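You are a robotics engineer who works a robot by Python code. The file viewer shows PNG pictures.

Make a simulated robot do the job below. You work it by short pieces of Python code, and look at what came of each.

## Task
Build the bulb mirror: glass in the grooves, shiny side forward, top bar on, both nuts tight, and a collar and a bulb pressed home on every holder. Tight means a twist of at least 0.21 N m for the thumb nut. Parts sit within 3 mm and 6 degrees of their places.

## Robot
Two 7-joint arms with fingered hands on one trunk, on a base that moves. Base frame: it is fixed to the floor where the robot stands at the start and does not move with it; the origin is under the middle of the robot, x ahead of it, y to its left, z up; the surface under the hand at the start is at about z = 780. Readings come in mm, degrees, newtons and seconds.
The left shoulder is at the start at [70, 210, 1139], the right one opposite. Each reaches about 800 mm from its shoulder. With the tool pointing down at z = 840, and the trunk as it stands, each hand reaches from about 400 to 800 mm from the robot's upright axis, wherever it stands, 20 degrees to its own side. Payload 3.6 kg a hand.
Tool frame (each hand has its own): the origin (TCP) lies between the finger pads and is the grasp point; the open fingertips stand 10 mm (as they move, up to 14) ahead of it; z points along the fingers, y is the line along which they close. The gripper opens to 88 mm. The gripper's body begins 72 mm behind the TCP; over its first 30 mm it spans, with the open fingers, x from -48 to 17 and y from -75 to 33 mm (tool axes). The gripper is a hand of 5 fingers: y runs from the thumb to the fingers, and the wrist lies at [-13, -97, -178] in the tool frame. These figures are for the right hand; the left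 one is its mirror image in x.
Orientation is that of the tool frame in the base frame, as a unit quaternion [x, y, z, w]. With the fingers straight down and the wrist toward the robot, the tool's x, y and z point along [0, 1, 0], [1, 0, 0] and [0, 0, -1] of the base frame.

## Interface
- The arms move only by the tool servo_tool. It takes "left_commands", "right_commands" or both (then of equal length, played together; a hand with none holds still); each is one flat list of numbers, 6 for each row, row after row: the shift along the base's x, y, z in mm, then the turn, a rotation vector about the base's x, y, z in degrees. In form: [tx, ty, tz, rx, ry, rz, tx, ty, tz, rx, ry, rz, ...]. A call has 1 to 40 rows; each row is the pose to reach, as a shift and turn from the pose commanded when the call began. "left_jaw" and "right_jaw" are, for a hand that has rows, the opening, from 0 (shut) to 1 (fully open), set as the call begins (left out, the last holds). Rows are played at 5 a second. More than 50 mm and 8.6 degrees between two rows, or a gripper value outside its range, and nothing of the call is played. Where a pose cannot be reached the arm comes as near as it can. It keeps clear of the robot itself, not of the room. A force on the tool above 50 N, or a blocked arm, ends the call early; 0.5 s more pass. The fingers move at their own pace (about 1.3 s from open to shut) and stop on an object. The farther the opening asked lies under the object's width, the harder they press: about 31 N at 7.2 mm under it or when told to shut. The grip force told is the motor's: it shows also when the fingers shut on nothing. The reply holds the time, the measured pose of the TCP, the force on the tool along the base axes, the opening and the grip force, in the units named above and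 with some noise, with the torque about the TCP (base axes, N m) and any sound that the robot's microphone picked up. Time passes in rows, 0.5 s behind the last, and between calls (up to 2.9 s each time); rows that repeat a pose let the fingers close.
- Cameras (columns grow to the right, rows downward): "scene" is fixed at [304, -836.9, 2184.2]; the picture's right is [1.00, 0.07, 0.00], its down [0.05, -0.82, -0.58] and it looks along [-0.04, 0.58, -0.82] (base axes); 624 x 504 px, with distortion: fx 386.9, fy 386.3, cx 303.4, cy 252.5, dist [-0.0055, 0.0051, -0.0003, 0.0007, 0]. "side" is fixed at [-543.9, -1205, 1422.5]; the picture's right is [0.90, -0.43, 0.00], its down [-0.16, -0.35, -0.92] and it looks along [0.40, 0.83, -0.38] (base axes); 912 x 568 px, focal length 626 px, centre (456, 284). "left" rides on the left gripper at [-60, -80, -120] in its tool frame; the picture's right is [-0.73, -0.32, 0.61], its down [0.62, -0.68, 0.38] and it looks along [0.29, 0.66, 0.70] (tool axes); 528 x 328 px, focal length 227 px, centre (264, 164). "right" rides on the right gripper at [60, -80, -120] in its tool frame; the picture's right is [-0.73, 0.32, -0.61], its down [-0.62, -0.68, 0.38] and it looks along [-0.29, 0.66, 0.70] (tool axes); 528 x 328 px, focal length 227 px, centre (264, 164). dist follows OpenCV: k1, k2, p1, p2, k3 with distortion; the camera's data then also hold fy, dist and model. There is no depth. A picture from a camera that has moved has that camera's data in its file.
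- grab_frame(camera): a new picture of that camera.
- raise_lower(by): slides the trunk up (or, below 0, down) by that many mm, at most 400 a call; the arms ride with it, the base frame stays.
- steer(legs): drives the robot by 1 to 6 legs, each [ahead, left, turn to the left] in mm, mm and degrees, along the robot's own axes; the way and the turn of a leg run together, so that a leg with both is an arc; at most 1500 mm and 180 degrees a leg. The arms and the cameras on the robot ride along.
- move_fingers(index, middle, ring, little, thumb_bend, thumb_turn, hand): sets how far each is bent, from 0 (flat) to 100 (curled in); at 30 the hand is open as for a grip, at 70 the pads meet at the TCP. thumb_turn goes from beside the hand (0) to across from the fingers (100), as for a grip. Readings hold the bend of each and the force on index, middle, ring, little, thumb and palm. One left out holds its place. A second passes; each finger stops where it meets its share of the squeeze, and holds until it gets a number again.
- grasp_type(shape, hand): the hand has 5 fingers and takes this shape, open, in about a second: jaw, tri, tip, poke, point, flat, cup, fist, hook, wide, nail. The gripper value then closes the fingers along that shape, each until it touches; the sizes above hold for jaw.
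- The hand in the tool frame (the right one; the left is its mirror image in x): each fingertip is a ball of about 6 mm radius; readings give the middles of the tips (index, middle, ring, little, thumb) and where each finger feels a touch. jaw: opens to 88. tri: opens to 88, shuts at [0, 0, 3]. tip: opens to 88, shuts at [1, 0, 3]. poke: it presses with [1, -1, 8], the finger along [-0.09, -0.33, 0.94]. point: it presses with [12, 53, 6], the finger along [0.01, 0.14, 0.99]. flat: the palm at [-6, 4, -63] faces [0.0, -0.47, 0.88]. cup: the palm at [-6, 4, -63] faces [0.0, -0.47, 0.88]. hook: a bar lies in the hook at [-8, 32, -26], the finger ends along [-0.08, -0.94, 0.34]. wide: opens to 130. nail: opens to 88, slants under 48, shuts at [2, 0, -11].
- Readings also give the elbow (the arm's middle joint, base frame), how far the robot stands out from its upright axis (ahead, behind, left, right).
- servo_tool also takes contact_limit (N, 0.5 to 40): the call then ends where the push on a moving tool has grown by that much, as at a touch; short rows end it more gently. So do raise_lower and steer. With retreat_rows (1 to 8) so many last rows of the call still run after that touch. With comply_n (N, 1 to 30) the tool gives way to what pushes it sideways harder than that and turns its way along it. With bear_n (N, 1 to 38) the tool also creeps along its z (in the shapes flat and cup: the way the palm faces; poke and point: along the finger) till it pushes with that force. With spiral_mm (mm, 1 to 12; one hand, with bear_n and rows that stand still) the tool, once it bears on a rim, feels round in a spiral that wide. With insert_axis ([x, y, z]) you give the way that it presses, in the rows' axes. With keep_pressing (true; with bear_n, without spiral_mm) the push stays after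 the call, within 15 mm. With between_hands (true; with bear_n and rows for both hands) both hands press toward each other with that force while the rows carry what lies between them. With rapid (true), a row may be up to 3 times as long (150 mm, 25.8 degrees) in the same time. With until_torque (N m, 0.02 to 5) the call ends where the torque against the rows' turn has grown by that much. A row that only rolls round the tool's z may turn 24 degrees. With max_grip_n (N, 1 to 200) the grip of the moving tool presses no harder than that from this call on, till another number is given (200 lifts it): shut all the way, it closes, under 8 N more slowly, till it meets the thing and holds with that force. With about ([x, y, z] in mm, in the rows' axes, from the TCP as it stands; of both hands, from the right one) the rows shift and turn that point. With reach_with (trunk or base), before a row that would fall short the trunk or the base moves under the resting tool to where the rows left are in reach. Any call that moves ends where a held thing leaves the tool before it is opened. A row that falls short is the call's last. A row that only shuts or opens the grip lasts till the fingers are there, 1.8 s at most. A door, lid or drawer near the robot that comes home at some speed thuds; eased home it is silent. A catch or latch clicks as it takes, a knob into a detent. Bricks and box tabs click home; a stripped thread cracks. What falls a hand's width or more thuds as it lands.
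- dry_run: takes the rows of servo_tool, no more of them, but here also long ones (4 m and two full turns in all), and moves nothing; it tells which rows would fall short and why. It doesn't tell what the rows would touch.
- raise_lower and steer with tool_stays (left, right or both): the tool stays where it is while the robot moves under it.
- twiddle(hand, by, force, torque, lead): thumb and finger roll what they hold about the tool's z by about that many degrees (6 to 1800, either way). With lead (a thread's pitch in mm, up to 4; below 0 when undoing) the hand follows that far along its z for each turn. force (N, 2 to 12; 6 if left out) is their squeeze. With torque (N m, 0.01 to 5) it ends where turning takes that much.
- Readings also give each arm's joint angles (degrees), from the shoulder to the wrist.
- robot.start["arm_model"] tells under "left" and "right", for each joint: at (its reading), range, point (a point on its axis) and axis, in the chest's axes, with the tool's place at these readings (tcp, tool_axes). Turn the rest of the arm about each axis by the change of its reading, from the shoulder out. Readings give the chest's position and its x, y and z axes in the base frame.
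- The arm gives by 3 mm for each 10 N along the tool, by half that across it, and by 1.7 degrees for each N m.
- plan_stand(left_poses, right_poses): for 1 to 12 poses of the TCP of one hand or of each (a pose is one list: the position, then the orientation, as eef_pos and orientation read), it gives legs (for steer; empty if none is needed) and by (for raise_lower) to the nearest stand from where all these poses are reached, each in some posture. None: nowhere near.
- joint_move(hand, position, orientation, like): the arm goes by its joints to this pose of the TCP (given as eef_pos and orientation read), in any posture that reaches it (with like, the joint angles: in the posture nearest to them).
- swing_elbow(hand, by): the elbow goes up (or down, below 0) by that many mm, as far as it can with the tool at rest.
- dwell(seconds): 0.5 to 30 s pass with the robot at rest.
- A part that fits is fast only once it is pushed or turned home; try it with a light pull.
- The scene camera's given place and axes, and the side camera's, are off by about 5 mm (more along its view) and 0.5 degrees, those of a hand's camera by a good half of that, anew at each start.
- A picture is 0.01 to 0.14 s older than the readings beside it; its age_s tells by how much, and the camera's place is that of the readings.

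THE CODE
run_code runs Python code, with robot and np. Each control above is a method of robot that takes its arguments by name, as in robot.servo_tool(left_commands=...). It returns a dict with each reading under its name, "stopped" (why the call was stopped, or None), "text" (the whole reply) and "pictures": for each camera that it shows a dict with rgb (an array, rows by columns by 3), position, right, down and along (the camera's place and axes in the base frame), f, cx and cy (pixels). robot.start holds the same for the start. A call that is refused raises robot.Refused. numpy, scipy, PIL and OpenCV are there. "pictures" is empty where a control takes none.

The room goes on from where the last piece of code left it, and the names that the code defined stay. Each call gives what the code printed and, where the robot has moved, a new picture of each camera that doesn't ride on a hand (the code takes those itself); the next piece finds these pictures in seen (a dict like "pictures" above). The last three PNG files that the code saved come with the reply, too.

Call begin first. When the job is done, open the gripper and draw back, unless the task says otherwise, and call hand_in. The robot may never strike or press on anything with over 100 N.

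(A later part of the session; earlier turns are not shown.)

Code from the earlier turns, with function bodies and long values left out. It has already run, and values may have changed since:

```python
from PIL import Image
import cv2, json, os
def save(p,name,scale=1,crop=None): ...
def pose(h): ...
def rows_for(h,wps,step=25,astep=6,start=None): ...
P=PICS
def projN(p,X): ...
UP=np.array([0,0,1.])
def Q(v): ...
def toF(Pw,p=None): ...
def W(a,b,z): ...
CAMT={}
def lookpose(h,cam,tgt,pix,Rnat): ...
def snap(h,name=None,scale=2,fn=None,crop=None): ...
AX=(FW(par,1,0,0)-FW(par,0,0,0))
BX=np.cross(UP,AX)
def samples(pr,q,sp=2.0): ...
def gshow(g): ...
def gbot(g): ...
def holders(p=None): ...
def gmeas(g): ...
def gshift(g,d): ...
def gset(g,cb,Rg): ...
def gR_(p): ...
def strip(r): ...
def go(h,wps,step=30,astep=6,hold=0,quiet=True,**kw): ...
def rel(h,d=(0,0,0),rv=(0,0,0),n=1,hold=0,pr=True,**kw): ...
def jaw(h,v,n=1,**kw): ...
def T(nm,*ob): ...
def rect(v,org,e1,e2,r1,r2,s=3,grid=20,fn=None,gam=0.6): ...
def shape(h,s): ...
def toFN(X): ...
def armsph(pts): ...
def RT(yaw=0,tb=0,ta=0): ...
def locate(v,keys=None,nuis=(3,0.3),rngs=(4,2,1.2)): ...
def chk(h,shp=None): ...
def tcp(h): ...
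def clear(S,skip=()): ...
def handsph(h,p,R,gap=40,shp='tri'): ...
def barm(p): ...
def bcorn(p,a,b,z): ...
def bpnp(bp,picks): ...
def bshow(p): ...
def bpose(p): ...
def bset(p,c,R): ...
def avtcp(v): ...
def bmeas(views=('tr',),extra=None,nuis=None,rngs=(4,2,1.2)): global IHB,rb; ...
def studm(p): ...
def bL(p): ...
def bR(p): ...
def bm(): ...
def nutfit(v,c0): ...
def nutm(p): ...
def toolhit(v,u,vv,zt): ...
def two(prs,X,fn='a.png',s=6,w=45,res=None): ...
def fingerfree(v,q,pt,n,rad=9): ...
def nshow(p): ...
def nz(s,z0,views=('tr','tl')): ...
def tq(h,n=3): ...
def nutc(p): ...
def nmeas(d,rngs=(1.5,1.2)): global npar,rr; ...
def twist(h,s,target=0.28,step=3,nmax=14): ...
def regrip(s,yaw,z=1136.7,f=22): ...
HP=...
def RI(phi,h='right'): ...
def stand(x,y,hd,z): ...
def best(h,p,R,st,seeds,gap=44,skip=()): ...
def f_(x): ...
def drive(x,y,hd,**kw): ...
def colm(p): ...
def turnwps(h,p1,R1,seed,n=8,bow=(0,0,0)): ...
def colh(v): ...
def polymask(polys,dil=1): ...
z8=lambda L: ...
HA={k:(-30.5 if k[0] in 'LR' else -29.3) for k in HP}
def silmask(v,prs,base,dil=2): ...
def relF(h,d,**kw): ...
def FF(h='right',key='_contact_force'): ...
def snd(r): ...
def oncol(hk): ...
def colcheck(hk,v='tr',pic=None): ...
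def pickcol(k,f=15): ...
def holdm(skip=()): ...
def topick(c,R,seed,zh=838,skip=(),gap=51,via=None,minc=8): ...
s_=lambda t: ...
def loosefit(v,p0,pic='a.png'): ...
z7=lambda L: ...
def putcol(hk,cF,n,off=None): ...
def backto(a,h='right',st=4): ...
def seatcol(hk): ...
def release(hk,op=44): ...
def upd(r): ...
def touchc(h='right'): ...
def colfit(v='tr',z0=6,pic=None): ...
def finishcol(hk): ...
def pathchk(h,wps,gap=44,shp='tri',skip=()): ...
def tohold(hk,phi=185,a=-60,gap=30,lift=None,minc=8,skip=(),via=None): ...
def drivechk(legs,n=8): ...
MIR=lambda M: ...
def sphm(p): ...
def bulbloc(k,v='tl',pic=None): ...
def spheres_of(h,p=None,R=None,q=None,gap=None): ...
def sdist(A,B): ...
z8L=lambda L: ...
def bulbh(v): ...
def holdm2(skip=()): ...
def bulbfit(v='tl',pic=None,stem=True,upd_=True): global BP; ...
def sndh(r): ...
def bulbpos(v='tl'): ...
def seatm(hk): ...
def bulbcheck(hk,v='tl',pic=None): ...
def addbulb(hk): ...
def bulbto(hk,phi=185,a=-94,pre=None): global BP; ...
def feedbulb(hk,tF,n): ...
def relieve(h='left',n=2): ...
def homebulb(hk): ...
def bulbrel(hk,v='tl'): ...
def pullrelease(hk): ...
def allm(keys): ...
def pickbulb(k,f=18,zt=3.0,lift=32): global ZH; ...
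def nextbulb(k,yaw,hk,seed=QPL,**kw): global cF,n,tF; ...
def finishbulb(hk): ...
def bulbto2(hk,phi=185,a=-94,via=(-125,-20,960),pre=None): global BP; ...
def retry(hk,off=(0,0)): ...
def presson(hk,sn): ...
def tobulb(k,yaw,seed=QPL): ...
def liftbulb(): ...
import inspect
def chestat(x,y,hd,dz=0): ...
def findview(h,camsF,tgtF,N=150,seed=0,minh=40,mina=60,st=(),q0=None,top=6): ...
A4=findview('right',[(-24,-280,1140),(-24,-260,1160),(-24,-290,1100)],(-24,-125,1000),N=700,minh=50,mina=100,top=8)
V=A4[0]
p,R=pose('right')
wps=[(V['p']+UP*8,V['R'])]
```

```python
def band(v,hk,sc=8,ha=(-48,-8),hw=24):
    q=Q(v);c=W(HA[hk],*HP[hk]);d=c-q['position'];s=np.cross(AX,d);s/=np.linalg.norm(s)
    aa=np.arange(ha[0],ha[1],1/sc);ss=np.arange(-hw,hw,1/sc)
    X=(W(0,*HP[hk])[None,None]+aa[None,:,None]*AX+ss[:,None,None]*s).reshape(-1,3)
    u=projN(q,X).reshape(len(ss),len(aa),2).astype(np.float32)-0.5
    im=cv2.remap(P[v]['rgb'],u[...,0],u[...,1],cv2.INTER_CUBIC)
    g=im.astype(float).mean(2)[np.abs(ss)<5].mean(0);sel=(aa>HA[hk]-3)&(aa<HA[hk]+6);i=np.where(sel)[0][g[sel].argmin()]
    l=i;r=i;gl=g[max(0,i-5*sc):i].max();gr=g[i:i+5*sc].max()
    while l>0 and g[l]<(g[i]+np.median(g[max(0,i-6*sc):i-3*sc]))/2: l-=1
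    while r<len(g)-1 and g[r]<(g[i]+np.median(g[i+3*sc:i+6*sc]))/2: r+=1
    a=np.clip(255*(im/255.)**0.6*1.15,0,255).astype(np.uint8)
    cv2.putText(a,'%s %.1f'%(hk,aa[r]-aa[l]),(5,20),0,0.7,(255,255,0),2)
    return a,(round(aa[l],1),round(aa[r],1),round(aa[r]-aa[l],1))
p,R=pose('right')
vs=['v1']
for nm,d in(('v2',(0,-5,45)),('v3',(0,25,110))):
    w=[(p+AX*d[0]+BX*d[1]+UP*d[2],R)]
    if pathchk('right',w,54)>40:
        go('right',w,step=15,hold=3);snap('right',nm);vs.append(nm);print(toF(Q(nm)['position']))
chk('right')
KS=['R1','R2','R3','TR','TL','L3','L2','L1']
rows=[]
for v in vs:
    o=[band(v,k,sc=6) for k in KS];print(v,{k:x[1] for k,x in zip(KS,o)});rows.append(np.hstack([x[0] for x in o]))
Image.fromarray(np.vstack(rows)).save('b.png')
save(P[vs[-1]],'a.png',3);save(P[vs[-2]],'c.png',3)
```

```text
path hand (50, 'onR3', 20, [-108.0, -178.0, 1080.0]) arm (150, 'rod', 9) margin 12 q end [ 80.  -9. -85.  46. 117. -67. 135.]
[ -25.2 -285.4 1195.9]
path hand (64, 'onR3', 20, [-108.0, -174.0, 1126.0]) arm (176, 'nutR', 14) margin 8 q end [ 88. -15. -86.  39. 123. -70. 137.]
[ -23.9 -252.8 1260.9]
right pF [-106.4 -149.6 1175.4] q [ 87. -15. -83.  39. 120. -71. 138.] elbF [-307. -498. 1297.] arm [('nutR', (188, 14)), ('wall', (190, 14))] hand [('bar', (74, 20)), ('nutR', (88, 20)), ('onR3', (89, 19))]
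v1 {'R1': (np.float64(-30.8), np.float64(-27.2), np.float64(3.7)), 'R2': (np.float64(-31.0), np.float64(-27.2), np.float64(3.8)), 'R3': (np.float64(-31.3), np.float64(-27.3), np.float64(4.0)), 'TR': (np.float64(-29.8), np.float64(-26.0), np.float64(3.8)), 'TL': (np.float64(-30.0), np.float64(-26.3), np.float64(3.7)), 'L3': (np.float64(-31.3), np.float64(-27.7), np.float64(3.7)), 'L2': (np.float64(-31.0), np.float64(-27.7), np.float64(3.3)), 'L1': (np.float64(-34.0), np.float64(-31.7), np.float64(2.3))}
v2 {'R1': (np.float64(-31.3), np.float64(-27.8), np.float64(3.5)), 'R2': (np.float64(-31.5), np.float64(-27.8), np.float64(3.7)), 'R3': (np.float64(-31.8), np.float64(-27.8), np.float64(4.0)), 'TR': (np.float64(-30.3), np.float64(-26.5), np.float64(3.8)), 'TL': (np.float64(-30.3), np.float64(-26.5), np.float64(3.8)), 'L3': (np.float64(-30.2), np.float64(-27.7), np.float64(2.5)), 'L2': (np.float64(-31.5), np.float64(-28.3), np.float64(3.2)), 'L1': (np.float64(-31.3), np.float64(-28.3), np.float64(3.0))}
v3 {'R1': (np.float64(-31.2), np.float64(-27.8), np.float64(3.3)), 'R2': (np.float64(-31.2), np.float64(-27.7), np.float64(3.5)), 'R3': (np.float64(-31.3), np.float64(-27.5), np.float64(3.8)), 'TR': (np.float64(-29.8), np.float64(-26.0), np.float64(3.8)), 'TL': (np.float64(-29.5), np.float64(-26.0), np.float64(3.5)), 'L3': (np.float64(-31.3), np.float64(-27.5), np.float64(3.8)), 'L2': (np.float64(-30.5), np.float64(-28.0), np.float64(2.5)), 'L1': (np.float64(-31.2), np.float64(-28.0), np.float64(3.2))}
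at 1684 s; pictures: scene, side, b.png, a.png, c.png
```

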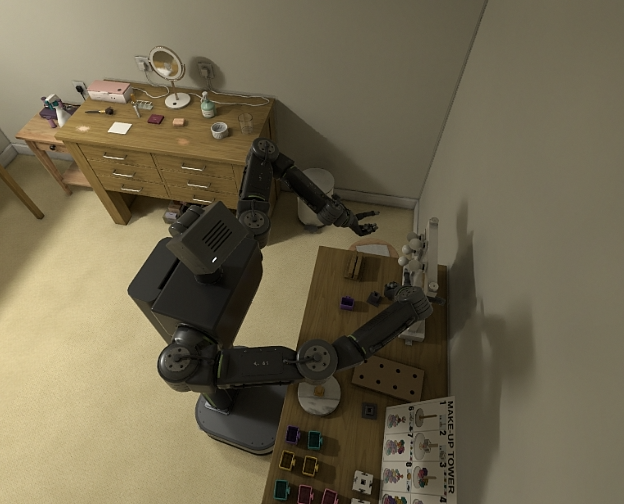

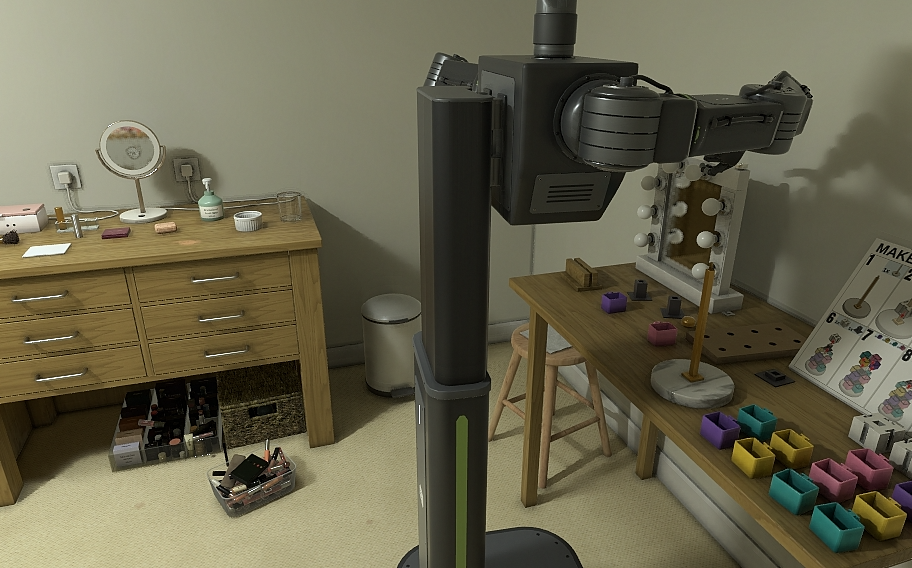

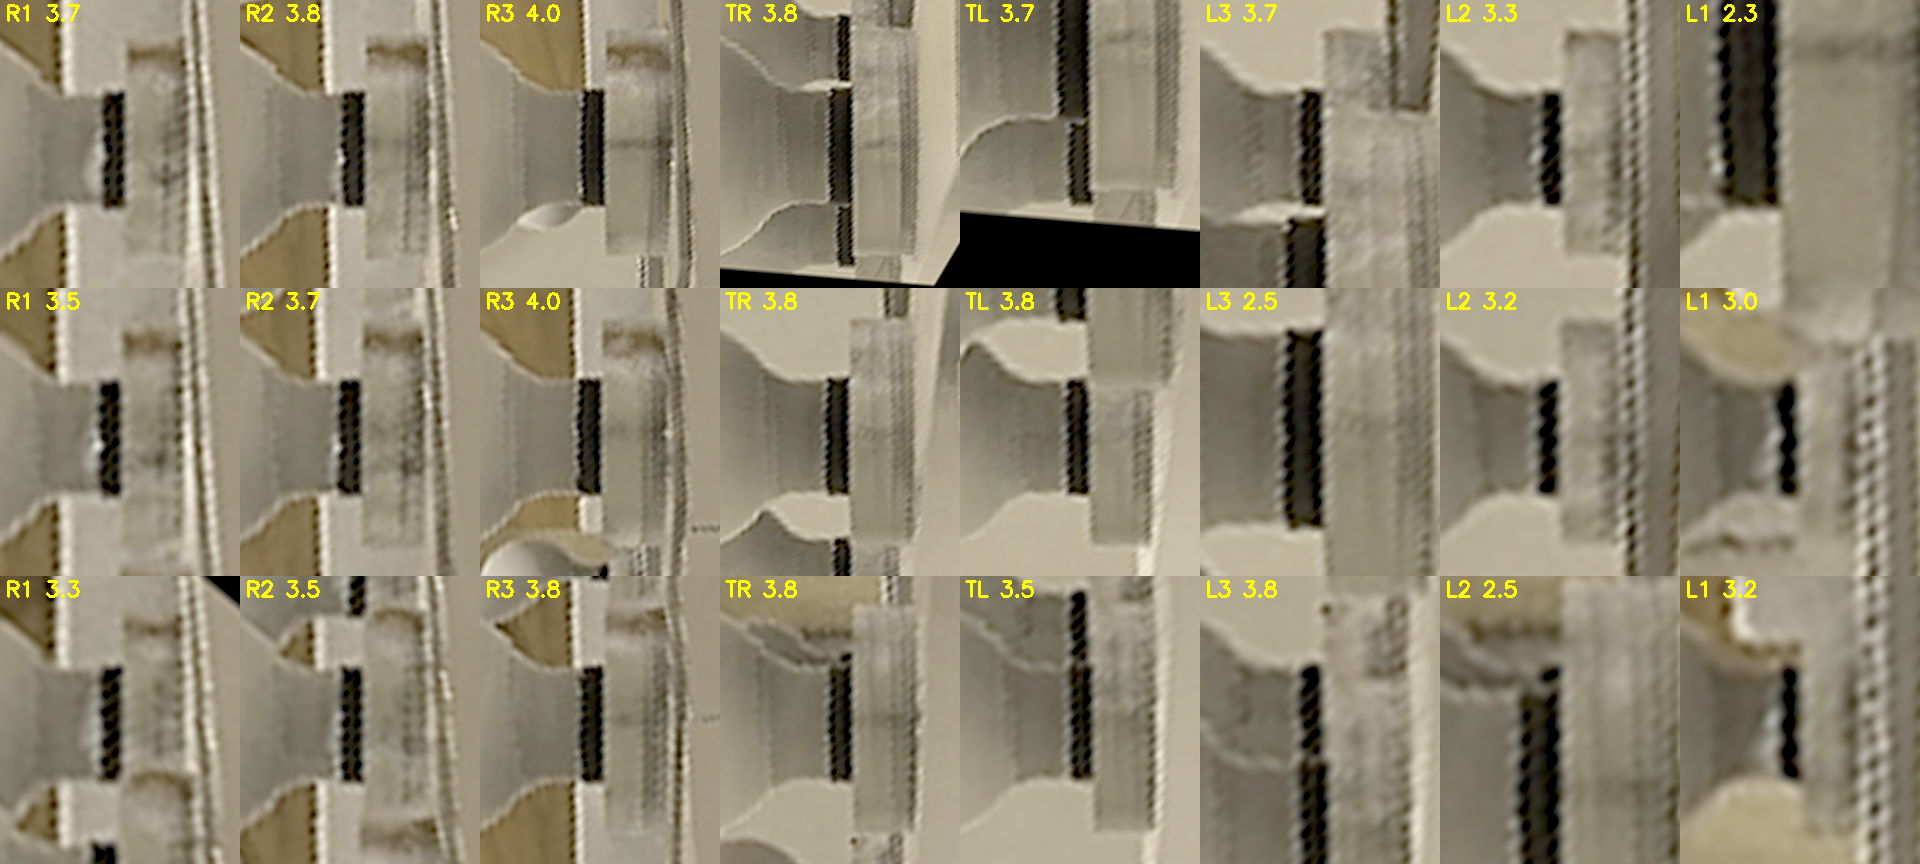

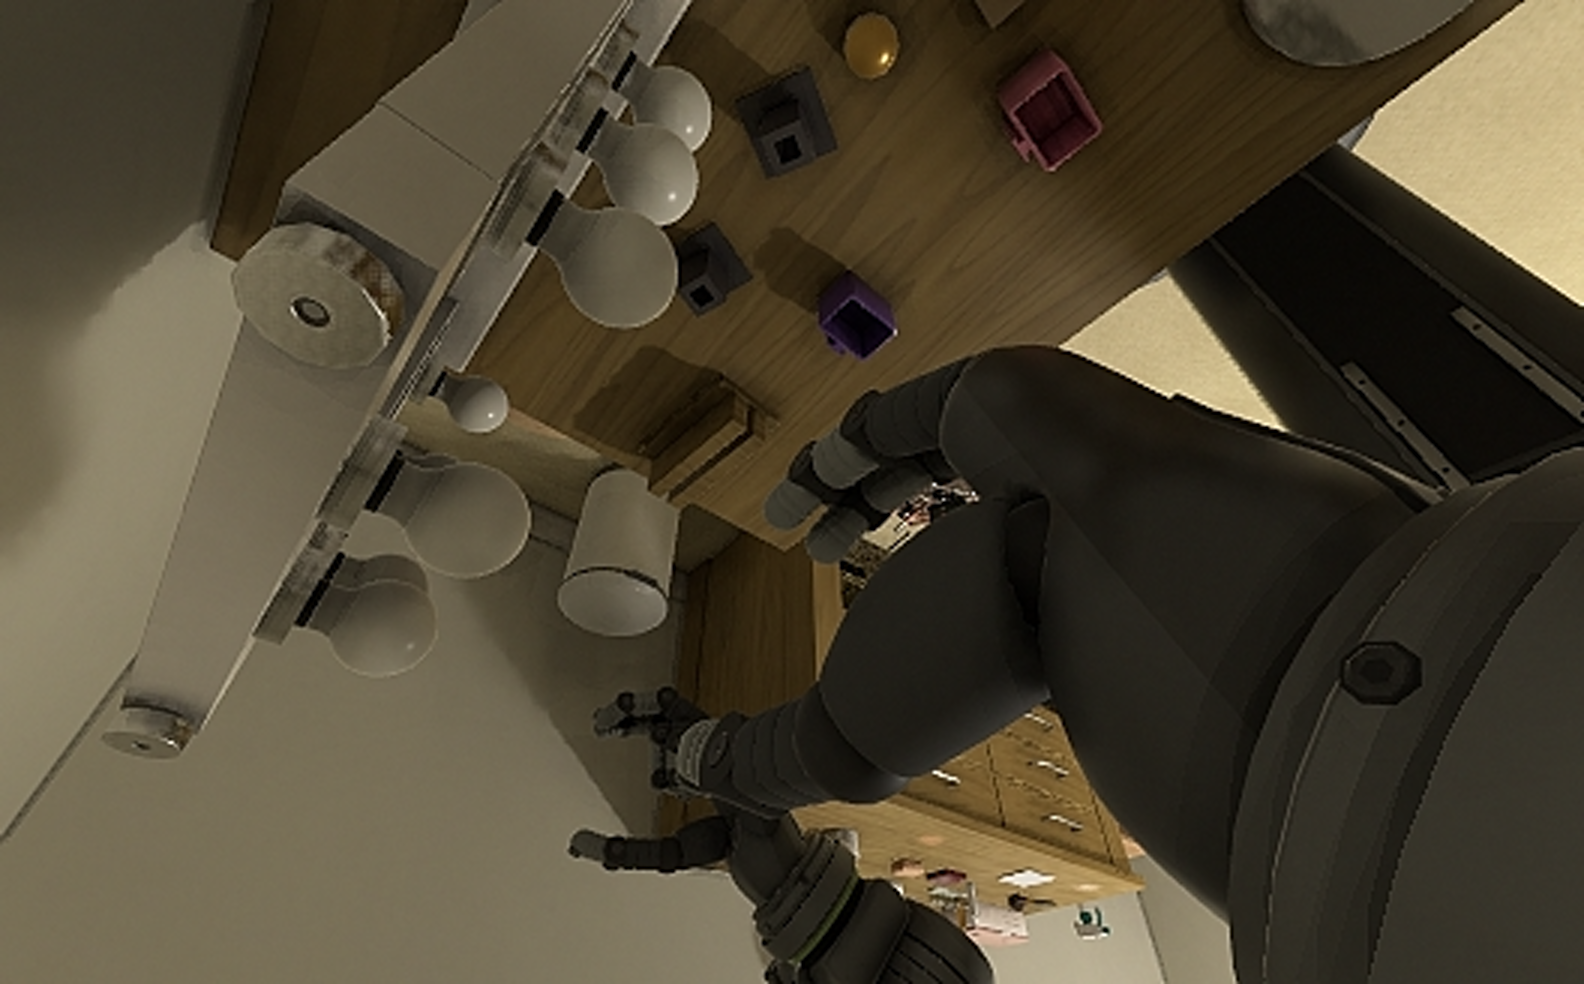

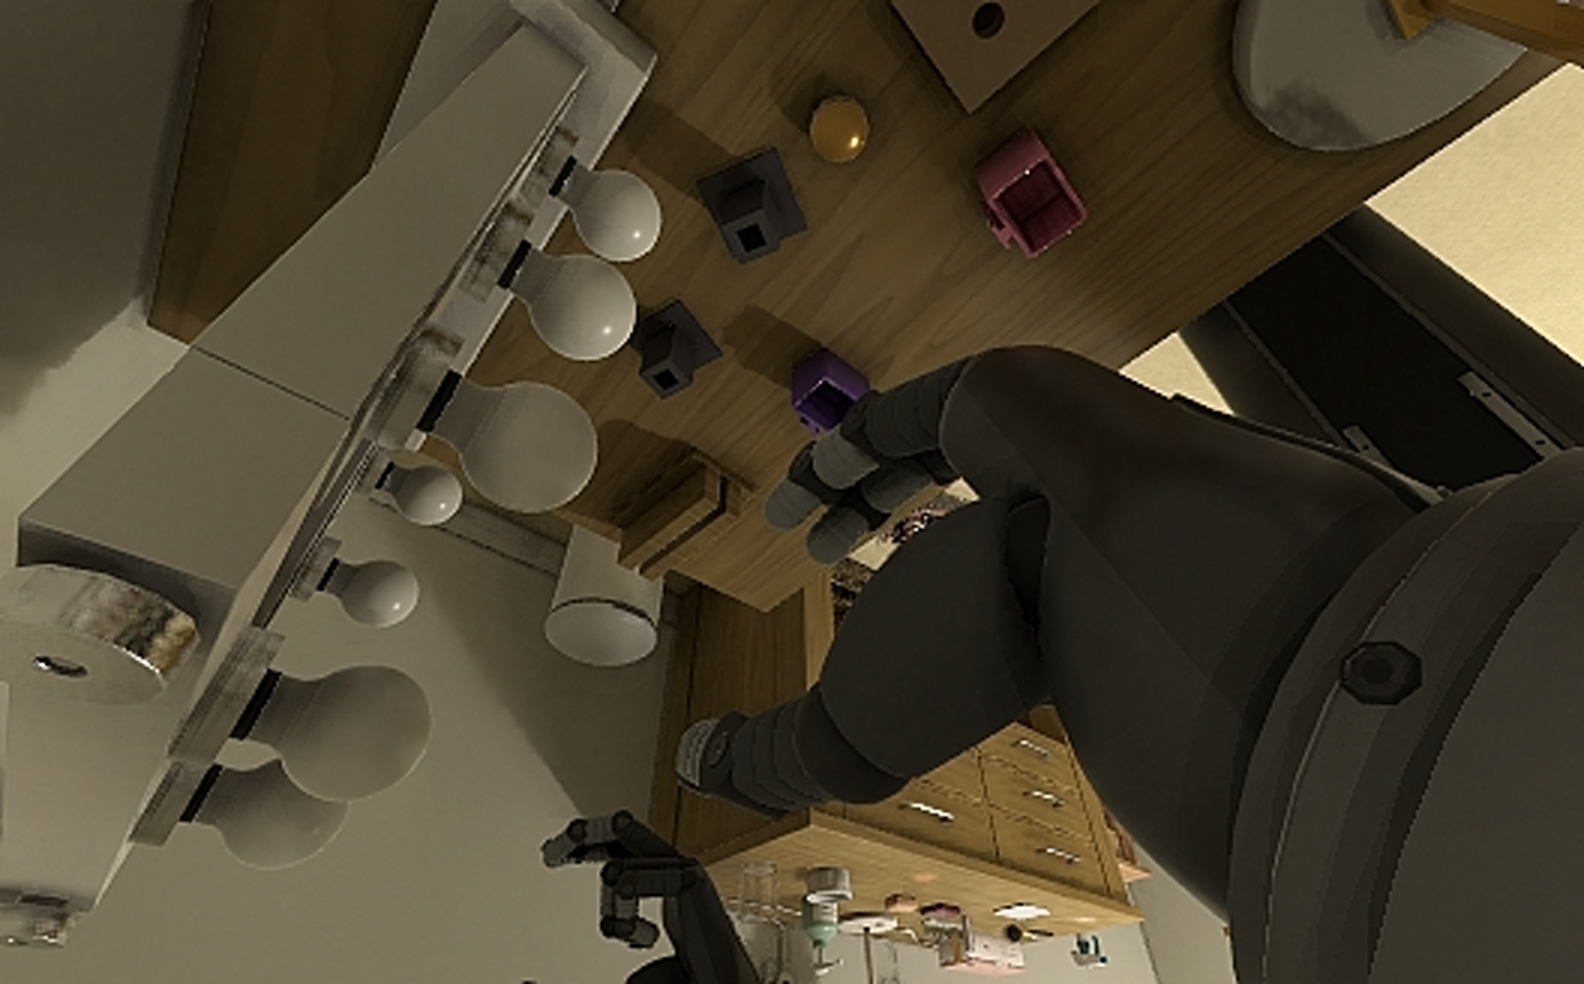

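```python
c=drivechk([(-305,-370,-14)])
if c>50:
    drive(-305,-370,-14);chk('right');chk('left')
    jaw('left',1.0,n=3);jaw('right',1.0,n=3)
    snap('right','v4',scale=3,fn='a.png');snap('left','v5',scale=3,fn='b.png')
```

```text
{'left': (148, 'onL3', -62, -343), 'right': (108, 'bar', -62, -343)}
base [-302.5, -375.6, -14.0] None []
right pF [-377.3 -214.2 1175. ] q [ 87. -15. -83.  39. 120. -71. 138.] elbF [-574. -563. 1297.] arm [('rod', (235, 14)), ('bar', (381, 14))] hand [('rod', (188, 11)), ('bar', (319, 4)), ('pink', (322, 18))]
left pF [-471.9   56.3 1108.2] q [  79.  112. -104.  132.   18.  -46.  -90.] elbF [-882.   83. 1315.] arm [('table', (431, 14)), ('purple', (469, 14))] hand [('table', (280, 21)), ('stand', (306, 22)), ('purple', (314, 22))]
jaw 1.0 gap 80.7 grip 0.1 F [-0.02, -0.06, 0.01] T [0.0, -0.01, 0.01] tips [[-8.1, 49.9, 2.0], [7.1, 50.2, 3.2], [21.5, -5.6, -46.6], [29.5, -6.8, -52.3], [-0.1, -49.8, 0.3]] ff [0.0, 0.1, 0.0, 0.0, 0.1, 0.0] touch None None []
jaw 1.0 gap 81.6 grip 0.0 F [-0.07, 0.01, 0.02] T [0.01, -0.02, 0.01] tips [[8.2, 49.4, 2.1], [-7.6, 50.7, 2.9], [-21.4, -6.4, -45.7], [-30.5, -7.2, -51.4], [1.1, -50.4, 0.5]] ff [0.0, 0.0, 0.0, 0.0, 0.0, 0.1] touch None None []
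at 1701 s; pictures: scene, side, a.png, b.png
```

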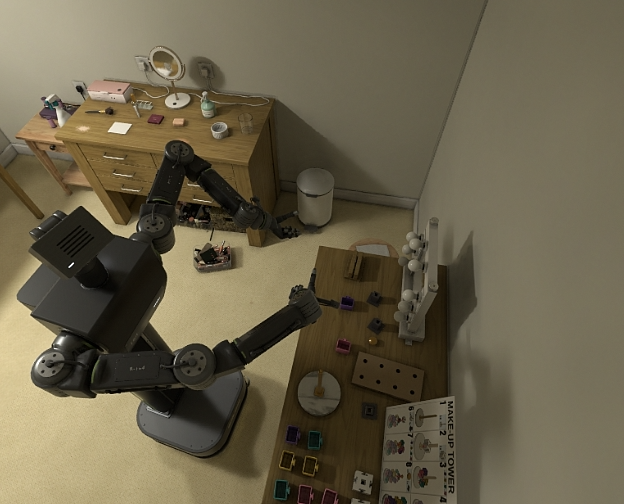

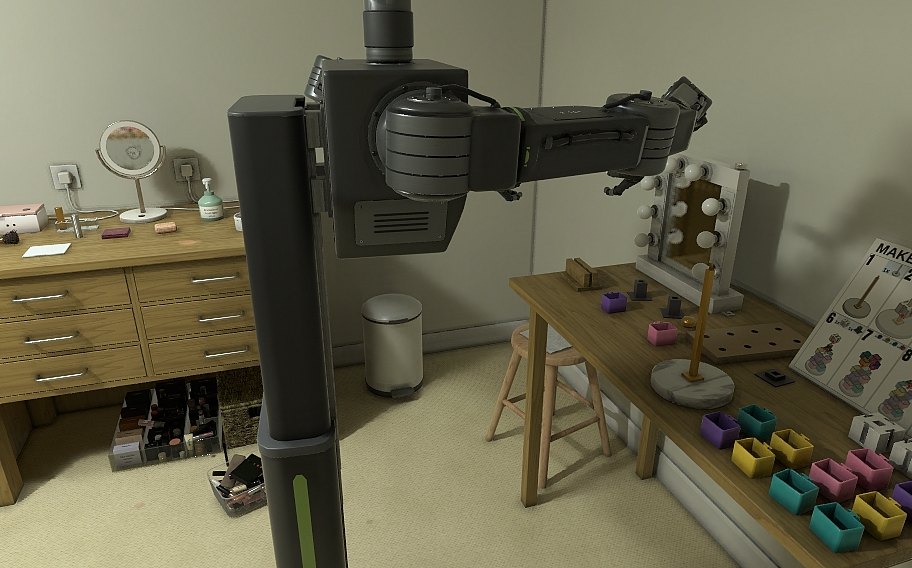

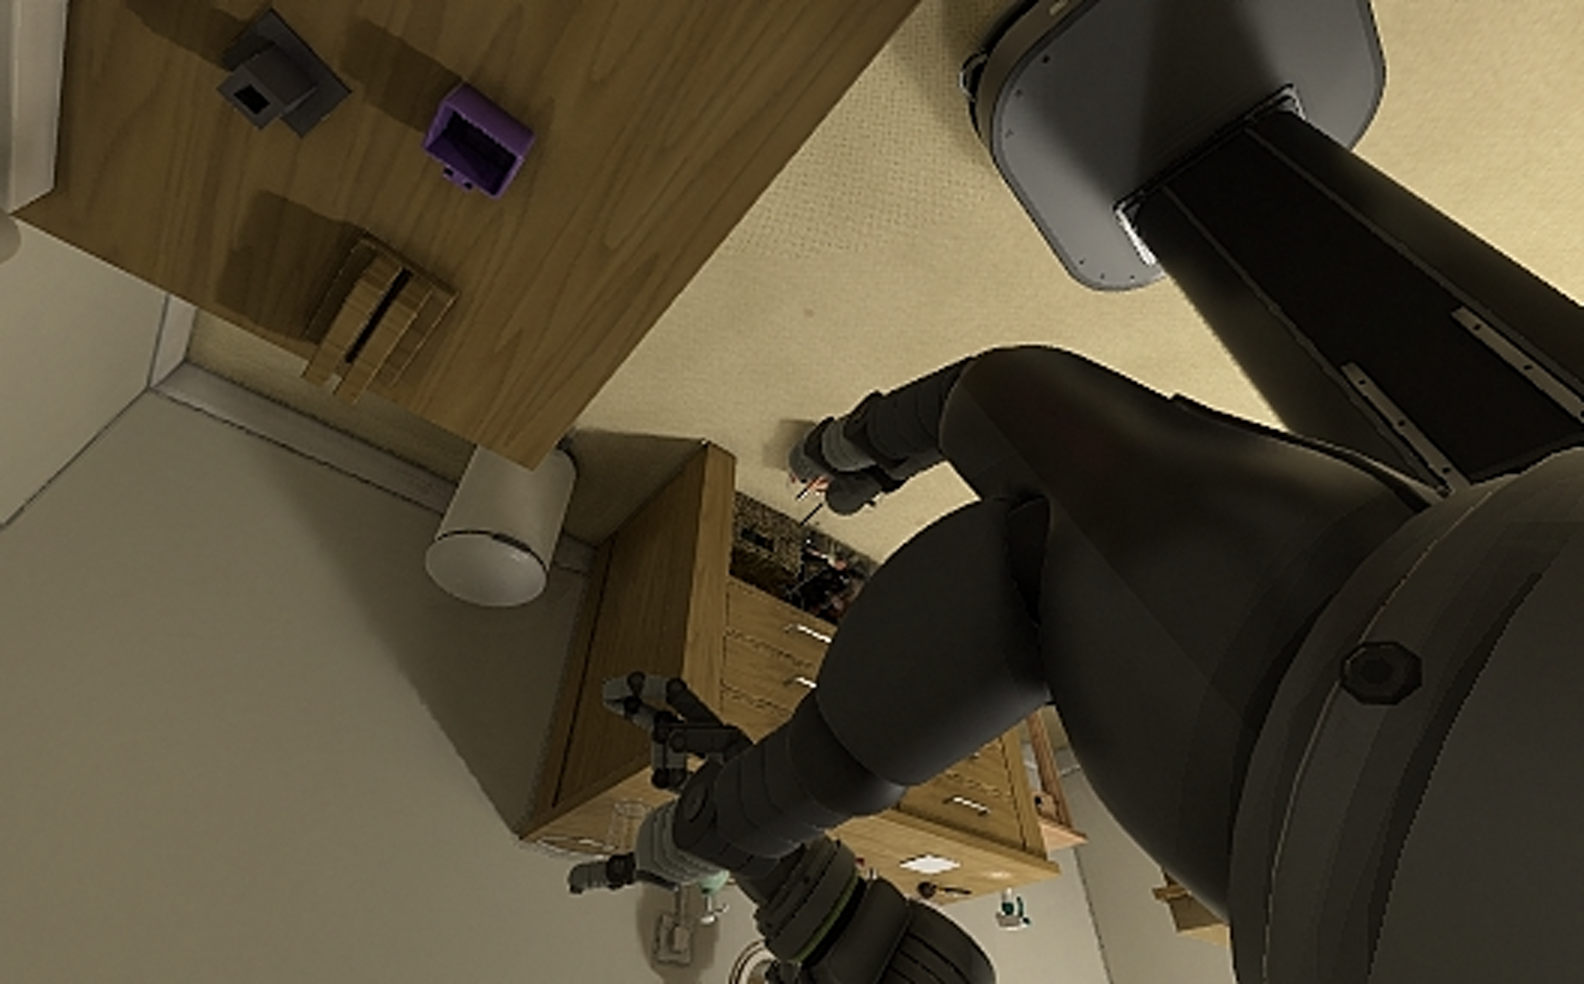

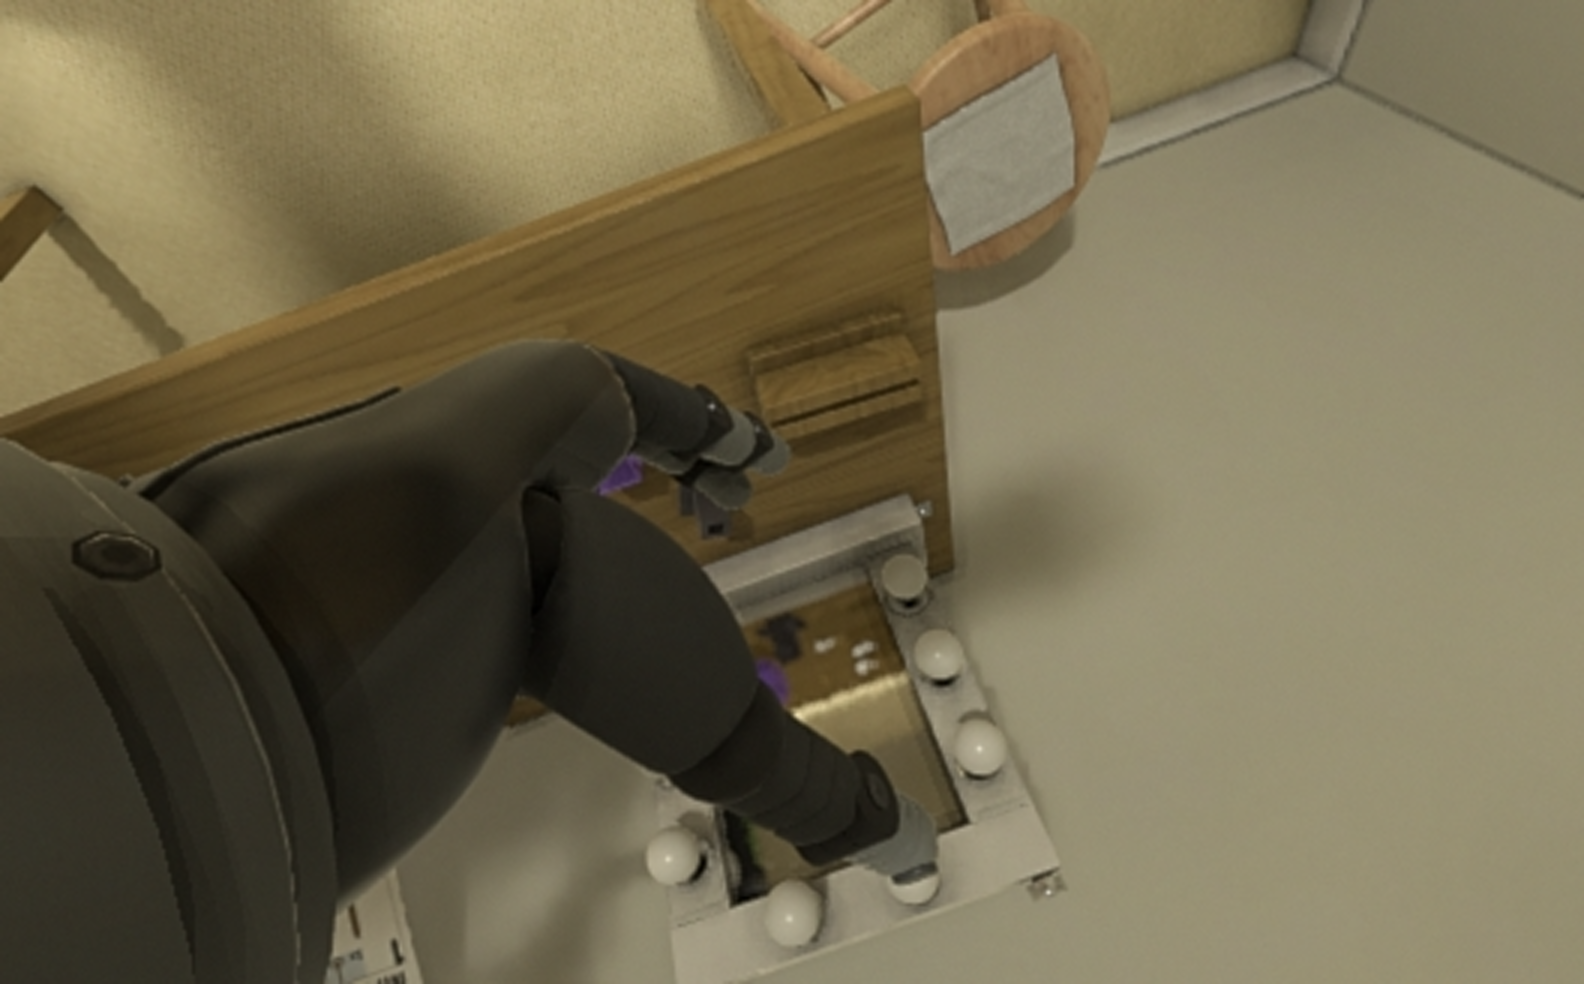

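```python
p,R=pose('left');cam=p+R.apply(CAMT['left'][0])
p2,R2=lookpose('left',cam,W(-20,0,970),(385,165),R)
w=[(p2,R2)]
if pathchk('left',w,84)>80 and np.linalg.norm(p2-tcp('right'))>220:
    go('left',w,hold=2)
else: print('skipped',np.linalg.norm(p2-tcp('right')))
upd(robot.dwell(seconds=3))
snap('left','v6',scale=3,fn='a.png')
s0=robot.start['pictures'];s1={c:robot.grab_frame(camera=c)['pictures'][c] for c in('scene','side')}
def cr(im,b,sc): return cv2.resize(im[b[1]:b[3],b[0]:b[2]],None,fx=sc,fy=sc,interpolation=cv2.INTER_CUBIC)
Image.fromarray(np.hstack([cr(s['side']['rgb'],(490,130,912,568),2) for s in(s0,s1)])).save('b.png')
Image.fromarray(np.hstack([cr(s['scene']['rgb'],(250,200,480,504),3) for s in(s0,s1)])).save('c.png')
```

```text
path hand (274, 'table', 18, [-476.0, 40.0, 1115.0]) arm (440, 'table', 14) margin 9 q end [  69.  122.  -98.  135.   22.   -6. -101.]
at 1711 s; pictures: scene, side, a.png, b.png, c.png
```

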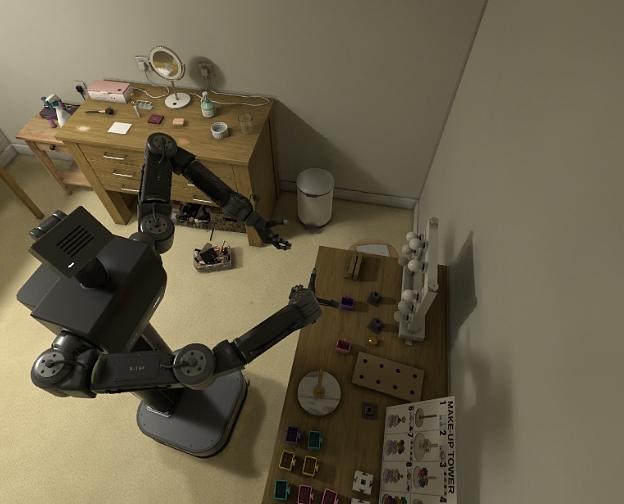

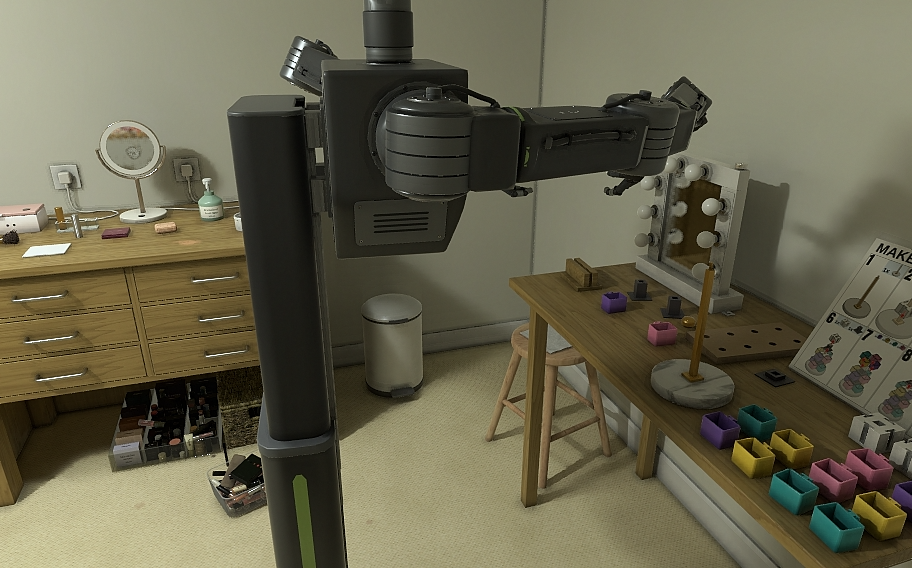

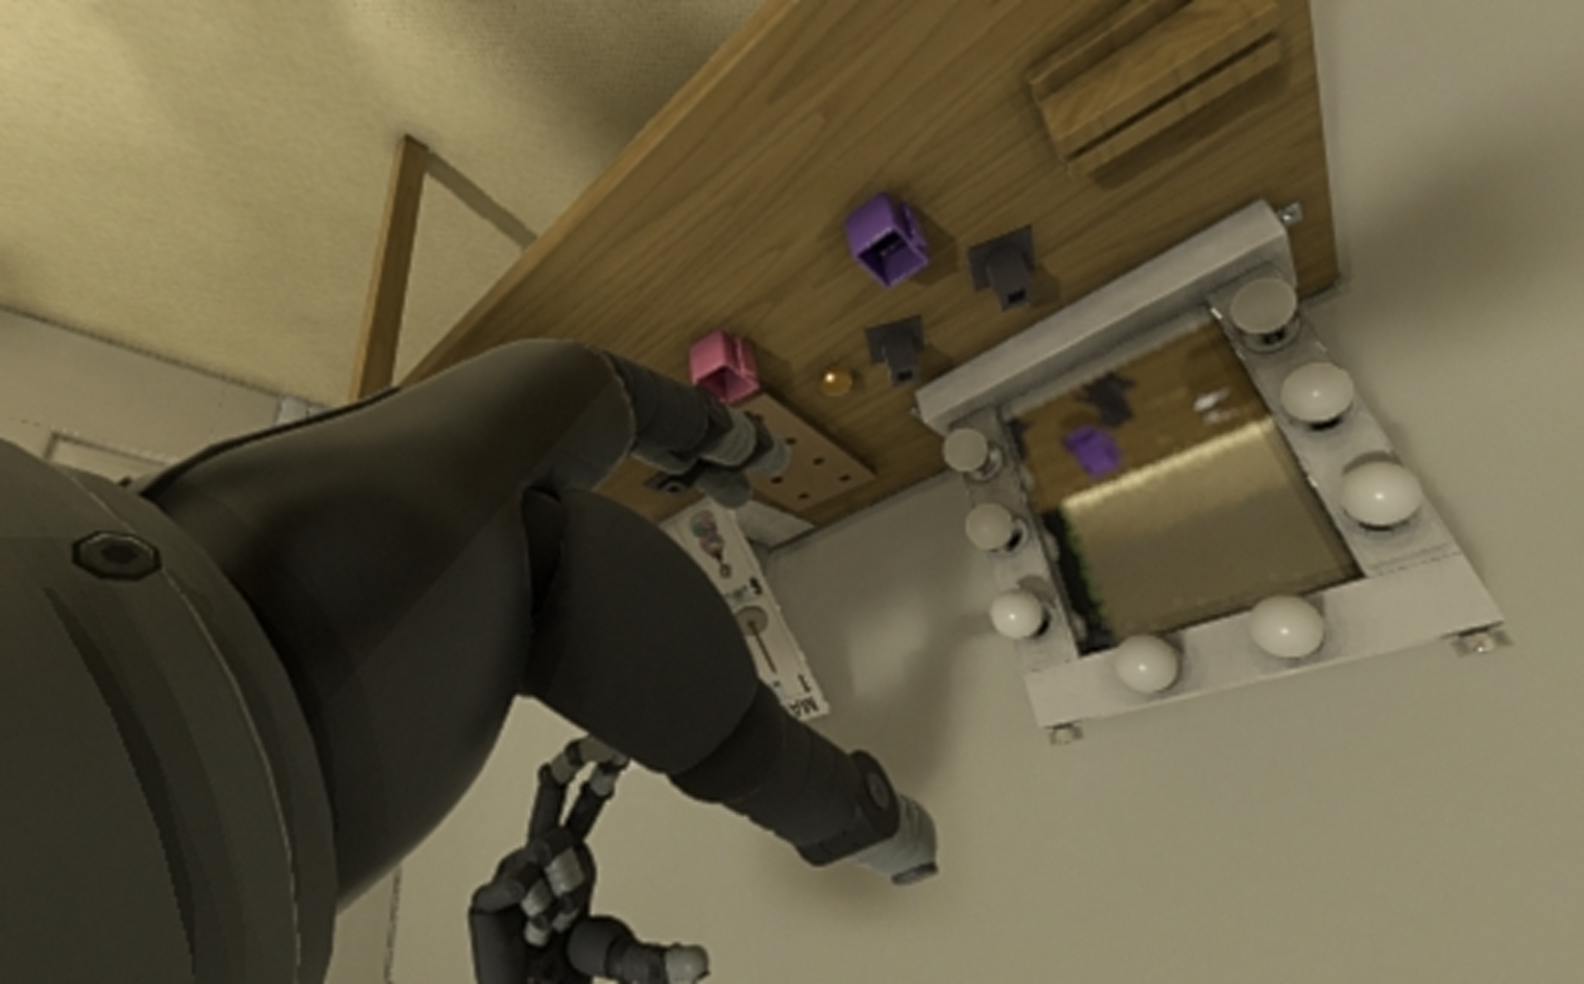

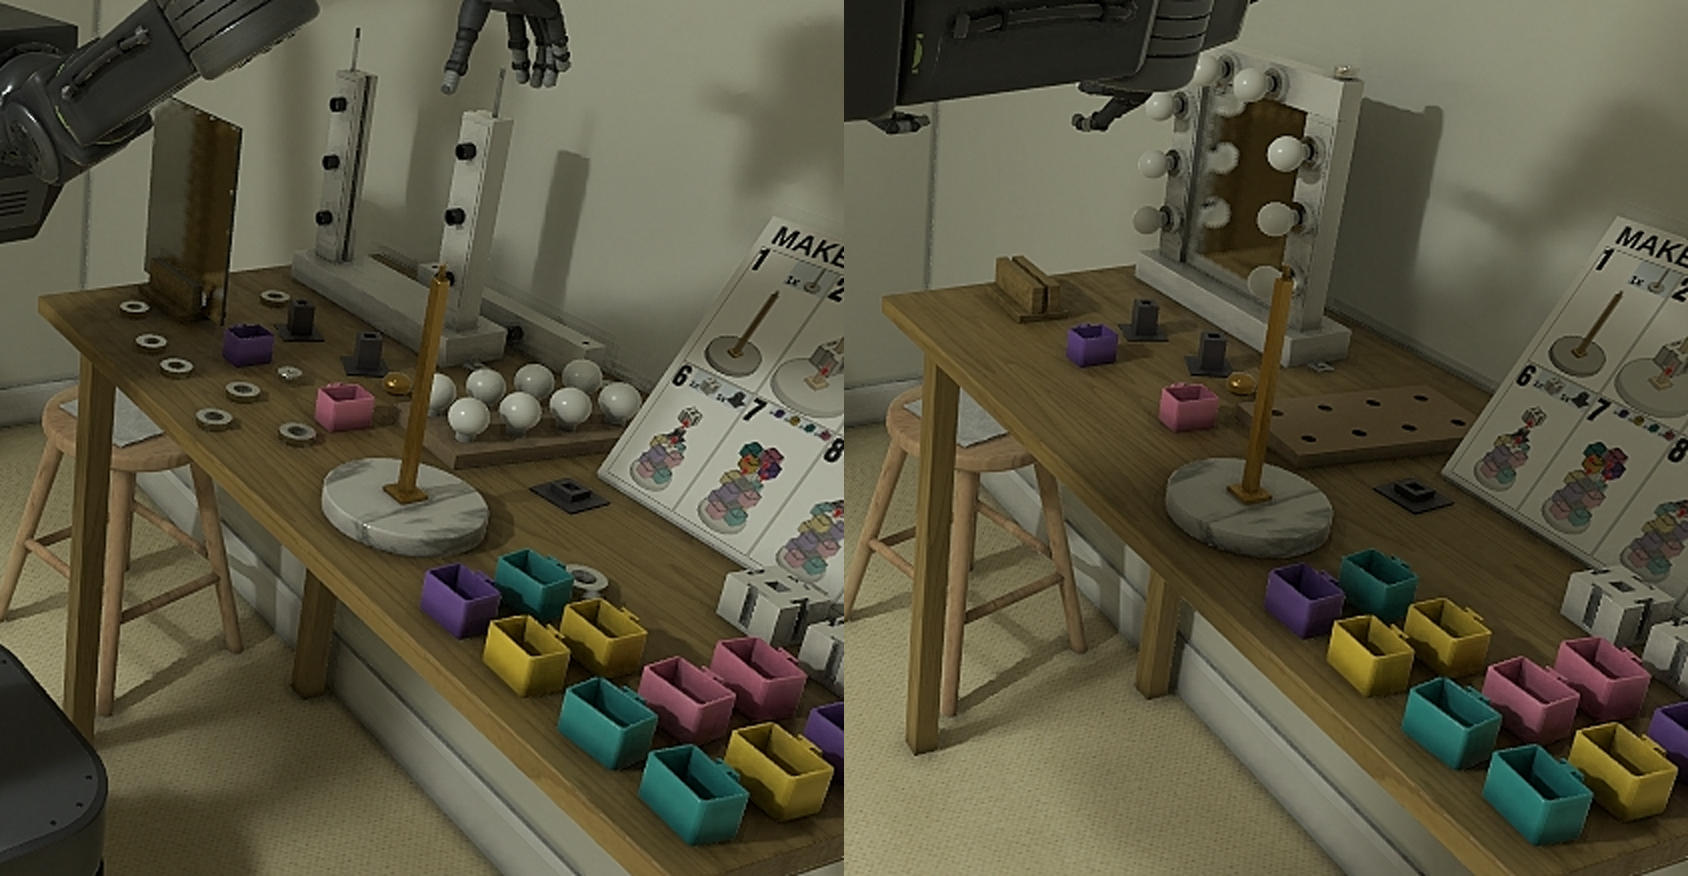

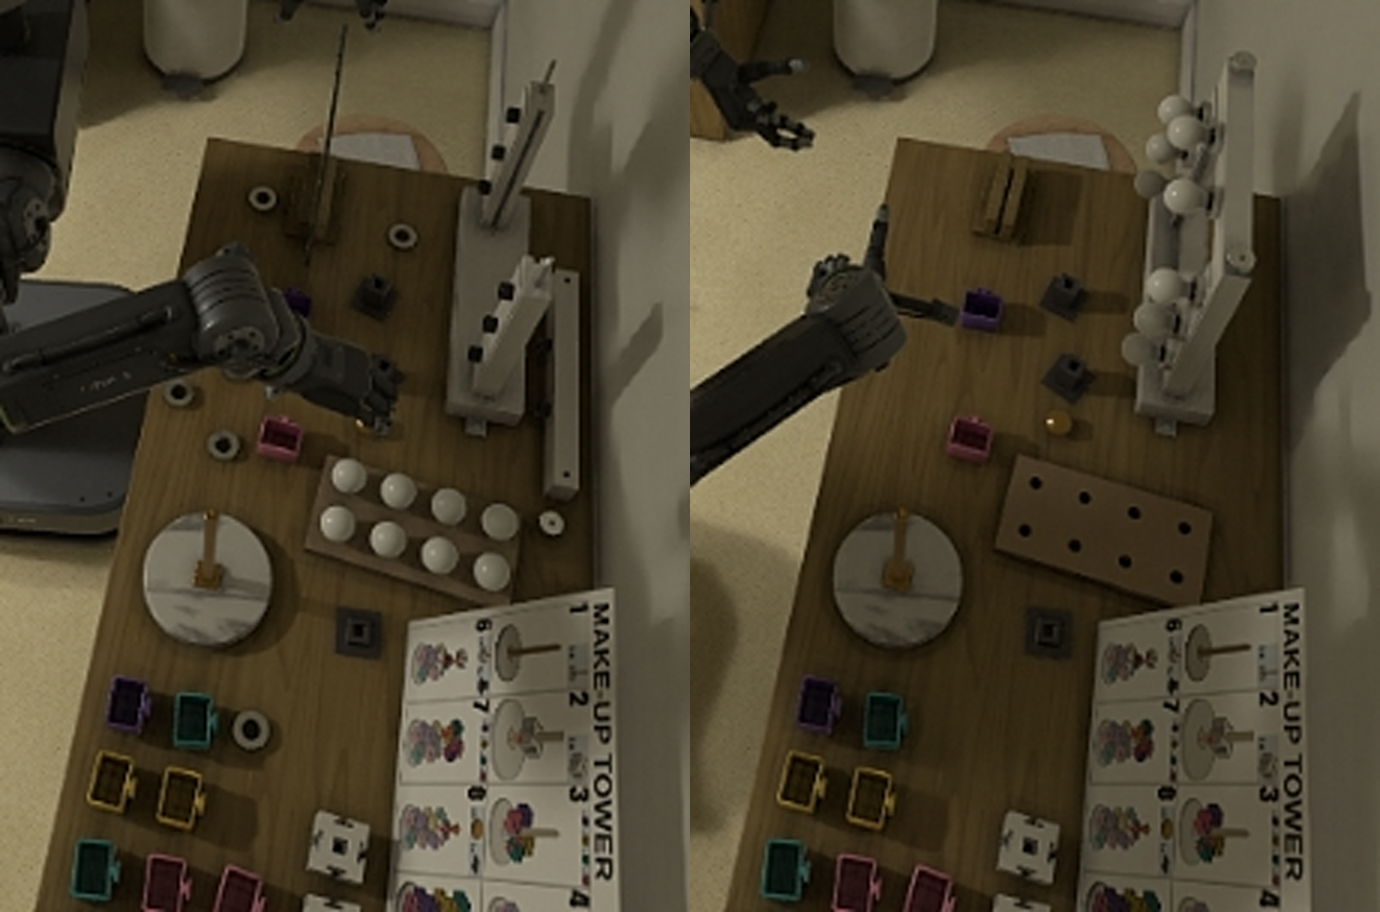

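Request:
hand_in()

```text
Handed in.
```

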